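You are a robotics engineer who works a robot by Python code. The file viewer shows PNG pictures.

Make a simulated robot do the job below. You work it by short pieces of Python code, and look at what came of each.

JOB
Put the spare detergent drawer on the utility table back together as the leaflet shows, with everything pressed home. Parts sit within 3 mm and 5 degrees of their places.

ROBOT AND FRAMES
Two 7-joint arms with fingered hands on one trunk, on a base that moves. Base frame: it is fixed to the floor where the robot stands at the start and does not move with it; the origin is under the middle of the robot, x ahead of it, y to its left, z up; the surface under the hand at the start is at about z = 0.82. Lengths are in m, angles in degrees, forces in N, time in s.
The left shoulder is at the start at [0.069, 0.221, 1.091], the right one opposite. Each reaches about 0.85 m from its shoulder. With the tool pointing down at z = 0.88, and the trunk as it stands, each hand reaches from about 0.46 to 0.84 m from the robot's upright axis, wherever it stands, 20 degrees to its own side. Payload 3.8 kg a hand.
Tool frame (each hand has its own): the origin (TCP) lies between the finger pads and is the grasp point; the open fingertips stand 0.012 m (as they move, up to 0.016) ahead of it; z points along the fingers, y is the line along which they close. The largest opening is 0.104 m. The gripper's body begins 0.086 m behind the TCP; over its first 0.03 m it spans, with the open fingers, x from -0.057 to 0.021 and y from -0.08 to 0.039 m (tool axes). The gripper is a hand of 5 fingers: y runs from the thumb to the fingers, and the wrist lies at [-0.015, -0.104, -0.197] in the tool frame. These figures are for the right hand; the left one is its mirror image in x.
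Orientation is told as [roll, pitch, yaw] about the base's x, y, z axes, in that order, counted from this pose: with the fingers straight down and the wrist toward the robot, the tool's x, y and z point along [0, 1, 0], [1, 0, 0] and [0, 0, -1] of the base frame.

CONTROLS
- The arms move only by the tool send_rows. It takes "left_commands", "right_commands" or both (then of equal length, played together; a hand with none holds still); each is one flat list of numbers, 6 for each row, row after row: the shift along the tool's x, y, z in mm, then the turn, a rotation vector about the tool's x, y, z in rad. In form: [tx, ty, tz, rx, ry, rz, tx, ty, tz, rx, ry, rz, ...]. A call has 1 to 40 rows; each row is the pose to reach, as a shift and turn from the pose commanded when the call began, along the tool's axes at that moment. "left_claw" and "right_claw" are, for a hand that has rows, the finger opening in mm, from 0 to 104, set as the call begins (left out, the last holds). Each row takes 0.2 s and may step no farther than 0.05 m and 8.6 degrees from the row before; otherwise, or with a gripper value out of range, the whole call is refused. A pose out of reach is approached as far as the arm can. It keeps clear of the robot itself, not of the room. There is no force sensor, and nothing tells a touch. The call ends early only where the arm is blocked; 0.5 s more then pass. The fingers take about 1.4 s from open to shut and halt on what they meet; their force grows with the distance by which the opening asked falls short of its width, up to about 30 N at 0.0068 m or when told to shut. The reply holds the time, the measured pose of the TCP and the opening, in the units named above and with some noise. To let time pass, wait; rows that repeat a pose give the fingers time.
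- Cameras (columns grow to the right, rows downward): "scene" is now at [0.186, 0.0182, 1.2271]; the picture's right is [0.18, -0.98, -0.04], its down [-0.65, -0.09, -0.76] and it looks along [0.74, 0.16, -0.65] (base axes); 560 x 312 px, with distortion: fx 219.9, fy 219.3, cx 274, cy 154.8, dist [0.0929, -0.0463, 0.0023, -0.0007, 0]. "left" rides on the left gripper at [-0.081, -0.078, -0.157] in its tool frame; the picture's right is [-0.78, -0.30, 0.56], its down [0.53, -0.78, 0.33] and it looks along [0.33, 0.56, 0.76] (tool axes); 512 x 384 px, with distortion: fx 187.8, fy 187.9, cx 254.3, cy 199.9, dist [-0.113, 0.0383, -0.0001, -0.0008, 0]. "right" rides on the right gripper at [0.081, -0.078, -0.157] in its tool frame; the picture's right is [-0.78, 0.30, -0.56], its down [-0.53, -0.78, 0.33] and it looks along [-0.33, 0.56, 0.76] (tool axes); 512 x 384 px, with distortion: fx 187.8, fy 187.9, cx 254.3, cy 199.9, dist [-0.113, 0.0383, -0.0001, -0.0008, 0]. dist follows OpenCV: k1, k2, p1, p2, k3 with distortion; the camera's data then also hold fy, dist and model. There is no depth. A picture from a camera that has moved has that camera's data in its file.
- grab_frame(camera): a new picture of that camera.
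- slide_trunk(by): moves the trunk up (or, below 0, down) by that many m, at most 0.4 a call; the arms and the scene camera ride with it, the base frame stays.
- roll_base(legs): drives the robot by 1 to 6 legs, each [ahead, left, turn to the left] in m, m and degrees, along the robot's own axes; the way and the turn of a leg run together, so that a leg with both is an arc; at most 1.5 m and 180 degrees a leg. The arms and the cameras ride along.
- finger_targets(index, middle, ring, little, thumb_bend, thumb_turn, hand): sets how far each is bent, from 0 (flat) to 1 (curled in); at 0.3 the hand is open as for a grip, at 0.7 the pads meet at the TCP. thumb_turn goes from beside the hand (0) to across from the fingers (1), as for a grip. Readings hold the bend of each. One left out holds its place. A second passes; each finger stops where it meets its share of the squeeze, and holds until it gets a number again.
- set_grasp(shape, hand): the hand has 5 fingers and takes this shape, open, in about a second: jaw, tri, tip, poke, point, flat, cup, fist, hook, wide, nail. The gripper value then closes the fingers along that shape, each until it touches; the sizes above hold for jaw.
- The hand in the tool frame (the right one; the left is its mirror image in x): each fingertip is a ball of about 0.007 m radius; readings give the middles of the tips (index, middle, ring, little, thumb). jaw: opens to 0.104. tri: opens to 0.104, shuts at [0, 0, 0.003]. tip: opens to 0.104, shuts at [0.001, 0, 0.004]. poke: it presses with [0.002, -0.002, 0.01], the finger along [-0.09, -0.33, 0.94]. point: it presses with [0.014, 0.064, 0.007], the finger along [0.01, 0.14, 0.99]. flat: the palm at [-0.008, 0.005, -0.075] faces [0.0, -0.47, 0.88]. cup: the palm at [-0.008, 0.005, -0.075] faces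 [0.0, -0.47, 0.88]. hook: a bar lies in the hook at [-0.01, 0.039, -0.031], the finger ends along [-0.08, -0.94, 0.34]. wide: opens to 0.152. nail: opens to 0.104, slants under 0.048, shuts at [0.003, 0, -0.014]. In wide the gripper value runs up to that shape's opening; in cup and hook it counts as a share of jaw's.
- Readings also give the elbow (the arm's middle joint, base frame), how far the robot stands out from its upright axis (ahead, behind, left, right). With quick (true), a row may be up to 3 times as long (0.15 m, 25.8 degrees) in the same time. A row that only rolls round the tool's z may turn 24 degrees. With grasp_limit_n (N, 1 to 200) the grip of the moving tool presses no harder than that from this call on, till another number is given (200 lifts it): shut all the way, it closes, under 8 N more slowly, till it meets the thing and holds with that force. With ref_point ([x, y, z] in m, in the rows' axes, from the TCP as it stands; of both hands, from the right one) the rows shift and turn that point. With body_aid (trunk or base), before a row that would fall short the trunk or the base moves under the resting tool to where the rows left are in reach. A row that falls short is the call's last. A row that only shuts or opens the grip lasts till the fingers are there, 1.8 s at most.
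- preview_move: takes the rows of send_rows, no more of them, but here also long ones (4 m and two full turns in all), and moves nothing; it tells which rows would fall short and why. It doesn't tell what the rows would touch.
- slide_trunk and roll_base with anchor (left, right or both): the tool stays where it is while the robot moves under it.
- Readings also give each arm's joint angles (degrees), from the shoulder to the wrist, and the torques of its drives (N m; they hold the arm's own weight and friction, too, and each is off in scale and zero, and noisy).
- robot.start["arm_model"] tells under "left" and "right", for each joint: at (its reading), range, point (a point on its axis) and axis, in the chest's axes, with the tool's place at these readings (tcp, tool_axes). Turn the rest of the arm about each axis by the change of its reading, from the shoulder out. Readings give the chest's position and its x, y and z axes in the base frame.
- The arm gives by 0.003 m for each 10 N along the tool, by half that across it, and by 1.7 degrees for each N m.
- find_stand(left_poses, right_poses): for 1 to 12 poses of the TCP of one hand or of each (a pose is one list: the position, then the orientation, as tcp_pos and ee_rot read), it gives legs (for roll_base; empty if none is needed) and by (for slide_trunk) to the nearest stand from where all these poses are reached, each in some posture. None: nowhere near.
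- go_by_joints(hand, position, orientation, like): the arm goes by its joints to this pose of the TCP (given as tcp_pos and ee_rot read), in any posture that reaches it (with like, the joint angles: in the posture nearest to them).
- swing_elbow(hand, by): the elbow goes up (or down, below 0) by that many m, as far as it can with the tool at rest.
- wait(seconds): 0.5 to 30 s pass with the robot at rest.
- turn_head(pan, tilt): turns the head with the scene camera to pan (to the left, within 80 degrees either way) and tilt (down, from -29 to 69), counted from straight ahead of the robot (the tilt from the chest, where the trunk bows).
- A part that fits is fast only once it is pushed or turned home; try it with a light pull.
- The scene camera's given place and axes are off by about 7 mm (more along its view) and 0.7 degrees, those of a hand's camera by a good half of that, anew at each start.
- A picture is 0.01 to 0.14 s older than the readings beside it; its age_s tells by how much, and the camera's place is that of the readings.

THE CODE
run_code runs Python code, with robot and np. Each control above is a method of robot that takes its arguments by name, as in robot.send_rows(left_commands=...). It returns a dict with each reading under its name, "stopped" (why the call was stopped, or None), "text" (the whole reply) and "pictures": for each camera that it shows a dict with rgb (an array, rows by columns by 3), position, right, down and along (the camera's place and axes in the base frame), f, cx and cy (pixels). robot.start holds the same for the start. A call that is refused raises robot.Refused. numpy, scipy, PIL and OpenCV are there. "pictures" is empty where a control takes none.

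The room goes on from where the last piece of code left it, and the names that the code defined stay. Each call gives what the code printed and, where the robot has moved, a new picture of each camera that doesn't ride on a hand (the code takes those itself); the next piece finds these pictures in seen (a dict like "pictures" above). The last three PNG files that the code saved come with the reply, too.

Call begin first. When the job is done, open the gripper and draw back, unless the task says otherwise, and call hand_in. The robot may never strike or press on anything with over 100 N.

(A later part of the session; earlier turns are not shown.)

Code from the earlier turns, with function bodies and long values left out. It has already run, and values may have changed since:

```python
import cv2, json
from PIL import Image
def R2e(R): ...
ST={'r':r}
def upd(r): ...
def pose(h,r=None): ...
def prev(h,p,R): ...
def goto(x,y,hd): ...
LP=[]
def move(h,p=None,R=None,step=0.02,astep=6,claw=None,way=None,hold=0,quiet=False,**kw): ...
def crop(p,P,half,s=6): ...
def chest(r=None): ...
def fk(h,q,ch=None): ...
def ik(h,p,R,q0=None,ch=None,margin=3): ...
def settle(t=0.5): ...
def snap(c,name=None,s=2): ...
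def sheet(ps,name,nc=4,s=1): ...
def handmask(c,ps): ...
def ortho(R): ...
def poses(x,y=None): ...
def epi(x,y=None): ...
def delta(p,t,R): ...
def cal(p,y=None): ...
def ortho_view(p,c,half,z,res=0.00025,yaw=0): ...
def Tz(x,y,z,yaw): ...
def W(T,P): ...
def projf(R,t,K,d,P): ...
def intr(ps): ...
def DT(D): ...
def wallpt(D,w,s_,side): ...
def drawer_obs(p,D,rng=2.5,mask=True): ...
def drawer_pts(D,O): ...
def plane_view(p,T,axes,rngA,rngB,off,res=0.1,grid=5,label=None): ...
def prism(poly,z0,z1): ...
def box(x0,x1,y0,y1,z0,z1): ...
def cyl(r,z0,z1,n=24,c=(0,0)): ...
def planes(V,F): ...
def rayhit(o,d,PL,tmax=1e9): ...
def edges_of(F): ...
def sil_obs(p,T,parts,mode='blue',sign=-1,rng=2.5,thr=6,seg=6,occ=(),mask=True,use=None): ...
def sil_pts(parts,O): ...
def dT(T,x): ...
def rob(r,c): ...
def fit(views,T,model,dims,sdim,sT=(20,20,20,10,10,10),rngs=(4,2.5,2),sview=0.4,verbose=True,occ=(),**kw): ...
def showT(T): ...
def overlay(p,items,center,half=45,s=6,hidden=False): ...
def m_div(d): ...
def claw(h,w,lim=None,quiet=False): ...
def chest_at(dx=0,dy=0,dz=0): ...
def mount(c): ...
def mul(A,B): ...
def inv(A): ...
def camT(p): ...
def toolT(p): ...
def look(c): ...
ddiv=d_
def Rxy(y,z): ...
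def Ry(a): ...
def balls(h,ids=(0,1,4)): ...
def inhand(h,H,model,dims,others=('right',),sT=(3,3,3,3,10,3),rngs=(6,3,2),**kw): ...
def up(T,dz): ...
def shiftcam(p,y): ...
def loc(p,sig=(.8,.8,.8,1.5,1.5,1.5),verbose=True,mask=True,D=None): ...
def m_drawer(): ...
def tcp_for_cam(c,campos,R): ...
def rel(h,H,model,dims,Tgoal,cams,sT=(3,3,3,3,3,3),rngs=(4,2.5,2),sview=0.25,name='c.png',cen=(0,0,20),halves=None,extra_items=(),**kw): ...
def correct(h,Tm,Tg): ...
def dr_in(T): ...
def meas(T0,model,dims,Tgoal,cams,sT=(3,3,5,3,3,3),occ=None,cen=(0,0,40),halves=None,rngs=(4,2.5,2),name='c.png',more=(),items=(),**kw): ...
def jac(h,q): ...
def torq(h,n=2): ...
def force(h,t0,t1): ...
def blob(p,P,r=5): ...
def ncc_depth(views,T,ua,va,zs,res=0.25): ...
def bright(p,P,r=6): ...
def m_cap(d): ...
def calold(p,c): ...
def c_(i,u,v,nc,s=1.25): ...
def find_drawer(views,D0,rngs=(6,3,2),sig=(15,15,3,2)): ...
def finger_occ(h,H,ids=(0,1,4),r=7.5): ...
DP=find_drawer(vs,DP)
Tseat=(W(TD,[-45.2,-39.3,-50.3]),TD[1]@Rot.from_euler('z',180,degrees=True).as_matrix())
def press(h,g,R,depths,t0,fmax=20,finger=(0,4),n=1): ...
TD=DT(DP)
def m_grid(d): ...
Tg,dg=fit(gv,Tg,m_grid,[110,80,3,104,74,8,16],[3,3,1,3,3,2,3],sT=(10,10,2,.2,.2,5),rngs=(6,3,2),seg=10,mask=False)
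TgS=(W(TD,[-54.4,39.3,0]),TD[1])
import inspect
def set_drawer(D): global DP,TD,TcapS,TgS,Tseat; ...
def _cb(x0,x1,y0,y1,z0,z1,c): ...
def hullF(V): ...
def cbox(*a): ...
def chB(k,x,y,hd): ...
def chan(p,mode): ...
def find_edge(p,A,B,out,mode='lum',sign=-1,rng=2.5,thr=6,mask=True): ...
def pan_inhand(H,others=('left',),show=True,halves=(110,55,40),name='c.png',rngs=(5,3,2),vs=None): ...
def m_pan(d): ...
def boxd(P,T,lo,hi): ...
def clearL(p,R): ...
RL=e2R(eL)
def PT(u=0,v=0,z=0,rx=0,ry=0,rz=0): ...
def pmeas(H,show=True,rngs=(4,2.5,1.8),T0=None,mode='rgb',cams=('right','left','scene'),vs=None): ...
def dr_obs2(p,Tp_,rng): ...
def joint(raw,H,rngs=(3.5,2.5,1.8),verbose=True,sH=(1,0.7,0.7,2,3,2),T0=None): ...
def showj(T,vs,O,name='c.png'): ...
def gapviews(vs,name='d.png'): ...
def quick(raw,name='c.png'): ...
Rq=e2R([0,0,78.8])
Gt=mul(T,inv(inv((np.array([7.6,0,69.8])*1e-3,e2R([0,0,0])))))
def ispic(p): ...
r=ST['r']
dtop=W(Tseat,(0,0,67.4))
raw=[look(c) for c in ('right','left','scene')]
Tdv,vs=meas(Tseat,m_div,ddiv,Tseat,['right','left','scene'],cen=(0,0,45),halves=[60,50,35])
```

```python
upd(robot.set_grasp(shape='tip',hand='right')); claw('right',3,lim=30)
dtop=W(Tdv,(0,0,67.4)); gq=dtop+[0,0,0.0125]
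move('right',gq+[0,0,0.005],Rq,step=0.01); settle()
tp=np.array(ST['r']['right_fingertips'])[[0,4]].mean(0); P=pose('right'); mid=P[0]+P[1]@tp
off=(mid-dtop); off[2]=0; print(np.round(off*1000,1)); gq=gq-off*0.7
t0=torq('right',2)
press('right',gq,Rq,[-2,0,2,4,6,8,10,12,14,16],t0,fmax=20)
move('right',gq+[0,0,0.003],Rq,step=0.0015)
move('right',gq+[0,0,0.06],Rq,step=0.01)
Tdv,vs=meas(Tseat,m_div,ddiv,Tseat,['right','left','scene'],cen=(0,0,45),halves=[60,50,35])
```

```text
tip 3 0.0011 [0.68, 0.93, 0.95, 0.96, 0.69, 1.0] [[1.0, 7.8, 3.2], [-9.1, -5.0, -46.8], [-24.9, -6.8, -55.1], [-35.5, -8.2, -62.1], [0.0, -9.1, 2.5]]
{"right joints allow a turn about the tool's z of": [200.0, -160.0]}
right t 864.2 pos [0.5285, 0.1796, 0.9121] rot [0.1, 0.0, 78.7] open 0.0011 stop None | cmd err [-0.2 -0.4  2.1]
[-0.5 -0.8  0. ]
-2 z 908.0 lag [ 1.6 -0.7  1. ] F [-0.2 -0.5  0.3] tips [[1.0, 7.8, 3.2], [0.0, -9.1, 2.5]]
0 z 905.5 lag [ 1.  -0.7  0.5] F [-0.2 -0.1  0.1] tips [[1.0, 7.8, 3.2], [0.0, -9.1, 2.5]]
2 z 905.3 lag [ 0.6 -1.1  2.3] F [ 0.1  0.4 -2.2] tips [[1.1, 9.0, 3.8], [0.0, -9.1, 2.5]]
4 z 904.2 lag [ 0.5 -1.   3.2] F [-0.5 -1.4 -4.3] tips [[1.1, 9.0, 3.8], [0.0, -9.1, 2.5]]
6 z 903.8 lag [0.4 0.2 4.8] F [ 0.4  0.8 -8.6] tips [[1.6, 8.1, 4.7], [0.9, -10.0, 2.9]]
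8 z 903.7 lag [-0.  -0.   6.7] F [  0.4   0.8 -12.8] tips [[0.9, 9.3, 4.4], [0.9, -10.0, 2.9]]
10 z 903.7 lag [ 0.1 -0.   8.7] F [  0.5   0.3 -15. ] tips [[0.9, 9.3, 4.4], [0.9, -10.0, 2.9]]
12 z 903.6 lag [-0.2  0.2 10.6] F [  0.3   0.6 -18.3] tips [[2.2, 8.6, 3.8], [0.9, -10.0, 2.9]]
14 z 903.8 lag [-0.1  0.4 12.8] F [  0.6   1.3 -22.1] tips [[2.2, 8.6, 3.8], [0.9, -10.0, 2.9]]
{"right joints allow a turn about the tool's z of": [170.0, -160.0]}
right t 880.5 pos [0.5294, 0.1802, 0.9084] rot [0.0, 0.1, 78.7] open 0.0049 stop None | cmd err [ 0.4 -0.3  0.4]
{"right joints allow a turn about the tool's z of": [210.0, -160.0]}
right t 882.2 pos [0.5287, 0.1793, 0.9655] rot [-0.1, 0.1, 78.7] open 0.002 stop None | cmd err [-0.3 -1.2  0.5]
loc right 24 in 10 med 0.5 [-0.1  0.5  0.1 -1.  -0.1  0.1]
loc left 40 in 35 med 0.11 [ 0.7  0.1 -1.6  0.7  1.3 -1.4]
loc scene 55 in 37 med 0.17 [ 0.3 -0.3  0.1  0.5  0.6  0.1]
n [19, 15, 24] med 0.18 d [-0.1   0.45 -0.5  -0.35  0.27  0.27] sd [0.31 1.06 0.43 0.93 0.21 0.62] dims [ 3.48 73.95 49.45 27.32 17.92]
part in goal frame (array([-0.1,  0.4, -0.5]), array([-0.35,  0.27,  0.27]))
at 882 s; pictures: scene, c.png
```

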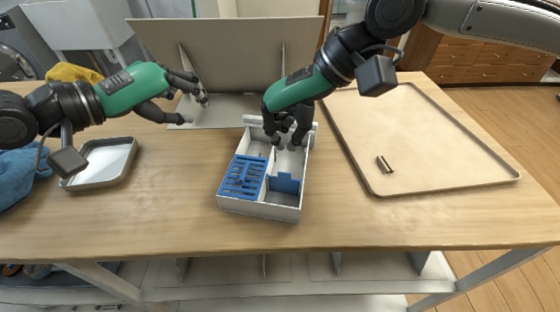

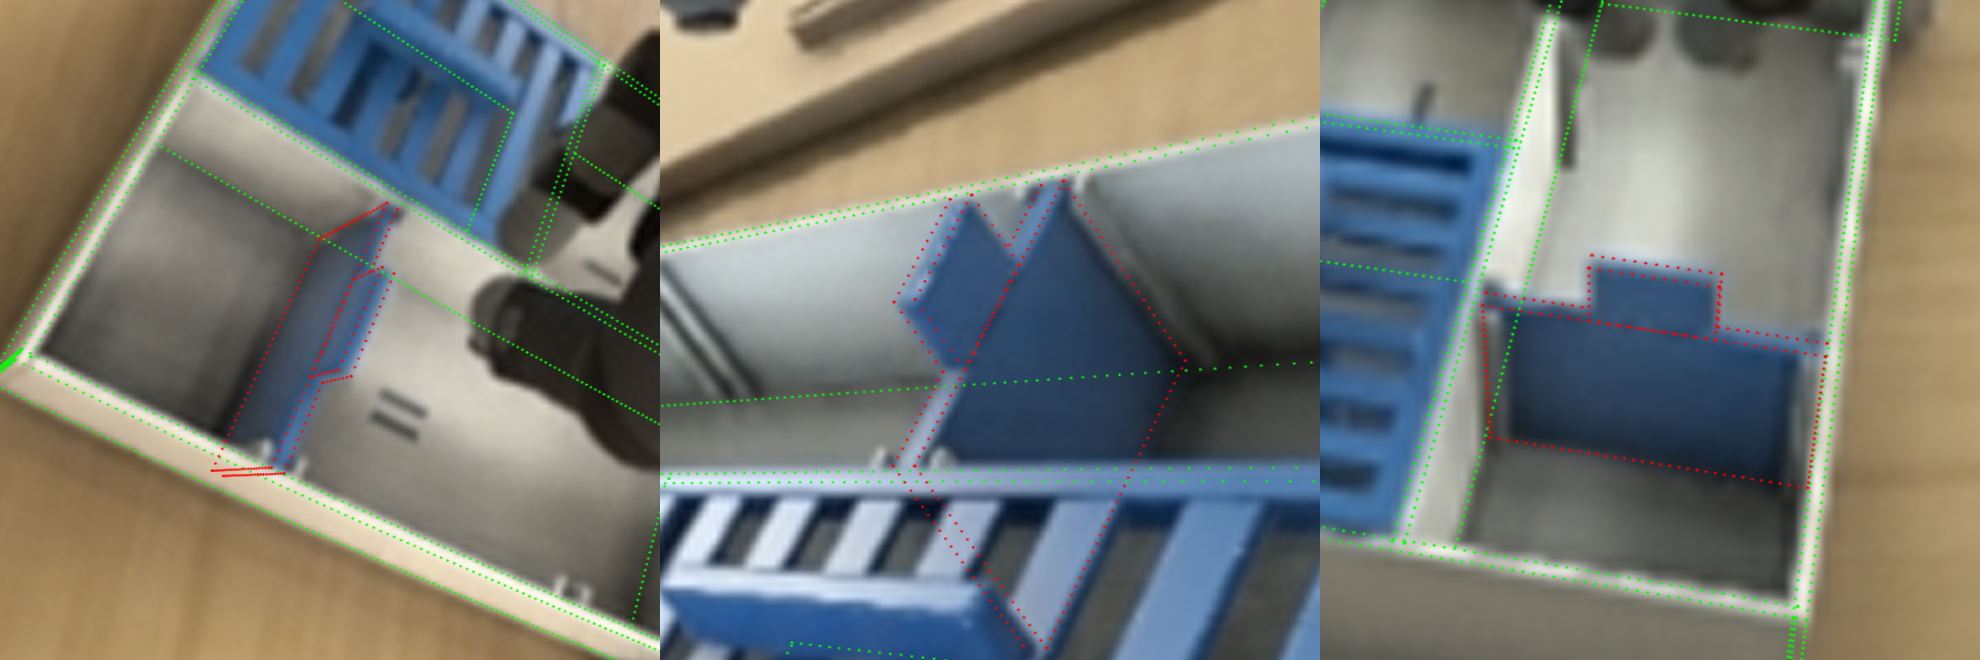

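```python
move('right',np.array([0.53,0.16,1.03]))
move('right',np.array([0.56,0.02,1.04]),[0,-10,60]); print(ST['r']['right_elbow'])
move('left',np.array([0.60,0.42,1.05]),[5,-25,-53]); print(ST['r']['left_elbow'])
for h in ('left','right'): upd(robot.set_grasp(shape='jaw',hand=h))
settle(2)
raw=[look(c) for c in ('right','left','scene')]
X=set_drawer(find_drawer(raw,DP)); print(DP[:4])
vs=[loc(p) for p in raw]
Tg_,_=fit(vs,TgS,m_grid,dg,[.01]*len(dg),sT=(3,3,3,3,3,3),mask=True,sview=0.25,occ=dr_in(TgS)); print('grid',showT(mul(inv(TgS),Tg_)))
Td_,_=fit(vs,Tseat,m_div,ddiv,[.01]*len(ddiv),sT=(3,3,3,3,3,3),mask=True,sview=0.25,occ=dr_in(Tseat)); print('divider',showT(mul(inv(Tseat),Td_)))
_,T,_,O=joint(raw,None,T0=PT(0,0,-52.2),sH=(2,2,2,2,3,2))
c=W(TD,(5,0,-10))
sheet([cv2.resize(crop(p,c,hf,s)[0],(660,660)) for p,hf,s in zip(raw,(110,110,66),(3,3,5))],'c.png',3)
print(ST['r']['left_opening'],ST['r']['right_opening'],ST['r']['left_tcp_pos'],ST['r']['right_tcp_pos'])
st=robot.start['pictures']['scene']['rgb']
sheet([st,raw[2]['rgb']],'d.png',2,s=1.7)
```

```text
{"right joints allow a turn about the tool's z of": [210.0, -140.0]}
right t 883.5 pos [0.531, 0.159, 1.0304] rot [0.0, 0.0, 78.7] open 0.002 stop None | cmd err [ 1.  -1.   0.4]
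{"right joints allow a turn about the tool's z of": [200.0, -150.0]}
right t 885.6 pos [0.5599, 0.0204, 1.0411] rot [0.1, -10.2, 59.9] open 0.002 stop None | cmd err [-0.1  0.4  1.1]
[0.25, -0.2974, 1.1312]
{"left joints allow a turn about the tool's z of": [160.0, -170.0]}
left t 887.0 pos [0.6002, 0.42, 1.0522] rot [5.1, -25.0, -52.9] open 0.0229 stop None | cmd err [0.2 0.  2.2]
[0.2043, 0.7044, 1.1115]
drawer [66, 66, 66] med 0.15 shift [ 0.88  0.53  0.52 -0.02]
[581.3527 211.1507 875.7755 -10.871 ]
loc right 61 in 58 med 0.06 [0.  0.1 0.5 0.  0.3 0.7]
loc left 66 in 39 med 0.2 [ 0.2 -0.5  0.5 -0.1  1.3 -1.3]
loc scene 66 in 48 med 0.14 [-0.1 -0.1 -0.2 -0.9 -0.7  0.1]
n [41, 29, 46] med 0.1 d [-0.62  0.14  0.83 -0.24  0.4   0.15] sd [0.23 0.23 0.25 0.35 0.24 0.15] dims [107.39  77.38   2.39 100.38  71.93   8.62  14.86]
grid (array([-0.6,  0.1,  0.8]), array([-0.24,  0.4 ,  0.15]))
n [10, 13, 24] med 0.1 d [ 0.16 -0.72 -2.13 -0.97 -0.31  0.64] sd [0.39 1.33 0.62 1.19 0.27 0.69] dims [ 3.48 73.95 49.45 27.32 17.92]
divider (array([ 0.2, -0.7, -2.1]), array([-0.98, -0.3 ,  0.64]))
right dr 52 0.13 pan 31 0.07 [ 0.4  0.1 -0.  -0.3  0.5 -0.8]
left dr 34 0.06 pan 37 0.01 [-0.2 -0.  -0.3 -0.4  0.2 -0.9]
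scene dr 43 0.13 pan 42 0.11 [ 0.2 -0.7  0.9  0.4  0.1 -0.2]
t 890.9 panel [ -1.    0.  -52.3] [-0.06  0.42  0.06] L end [ -1.1   0.  -52.4] R end [ -0.9   0.  -52.2] tool in panel [ -96.7 -191.3  216.2] [169.66   0.23 160.73]
0.0966 0.0965 [0.6003, 0.4199, 1.0518] [0.5598, 0.0206, 1.0412]
at 892 s; pictures: scene, c.png, d.png
```

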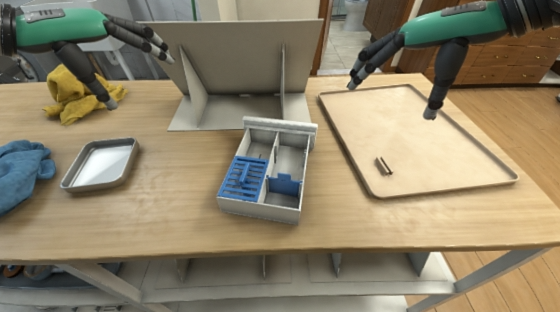

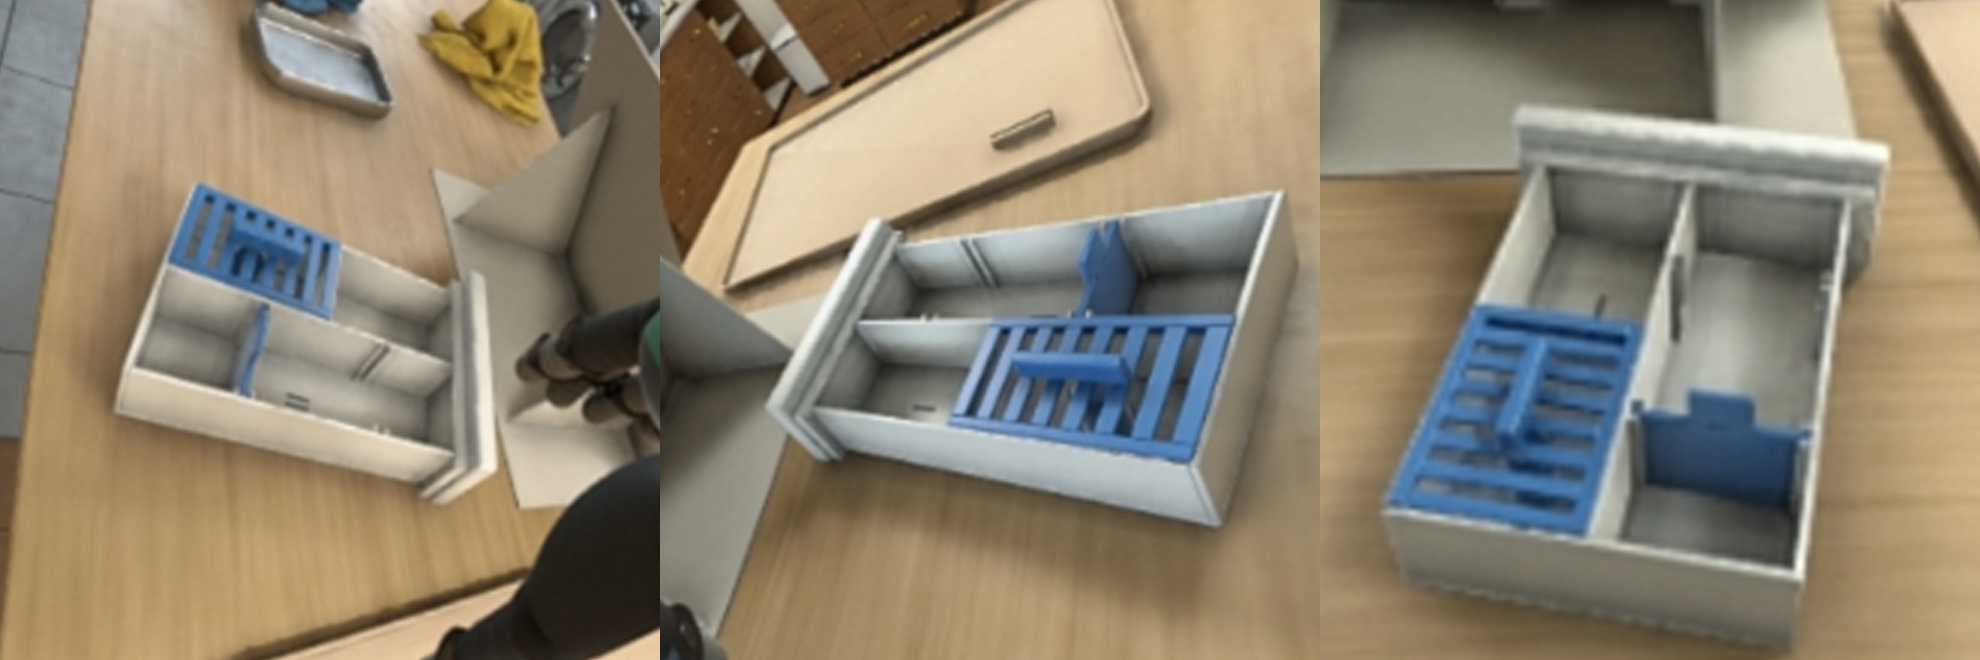

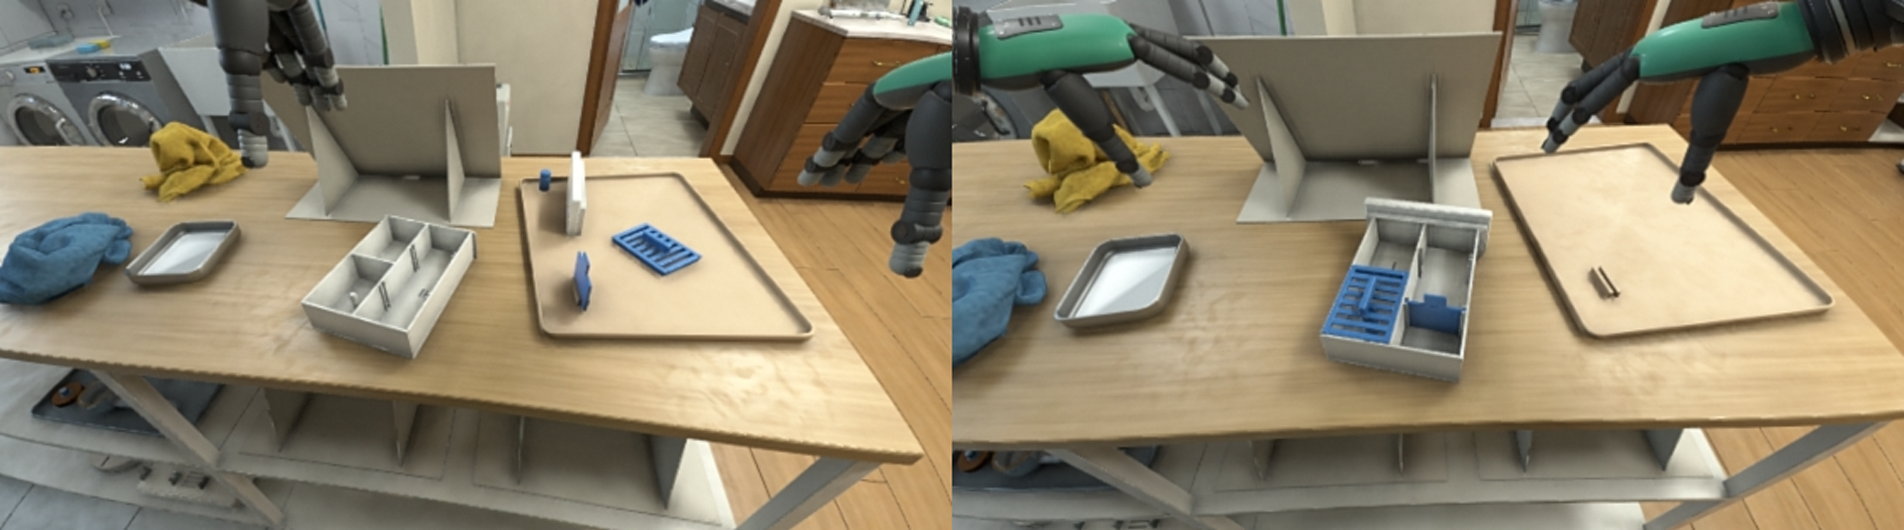

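Request:
hand_in()

```text
Handed in.
```

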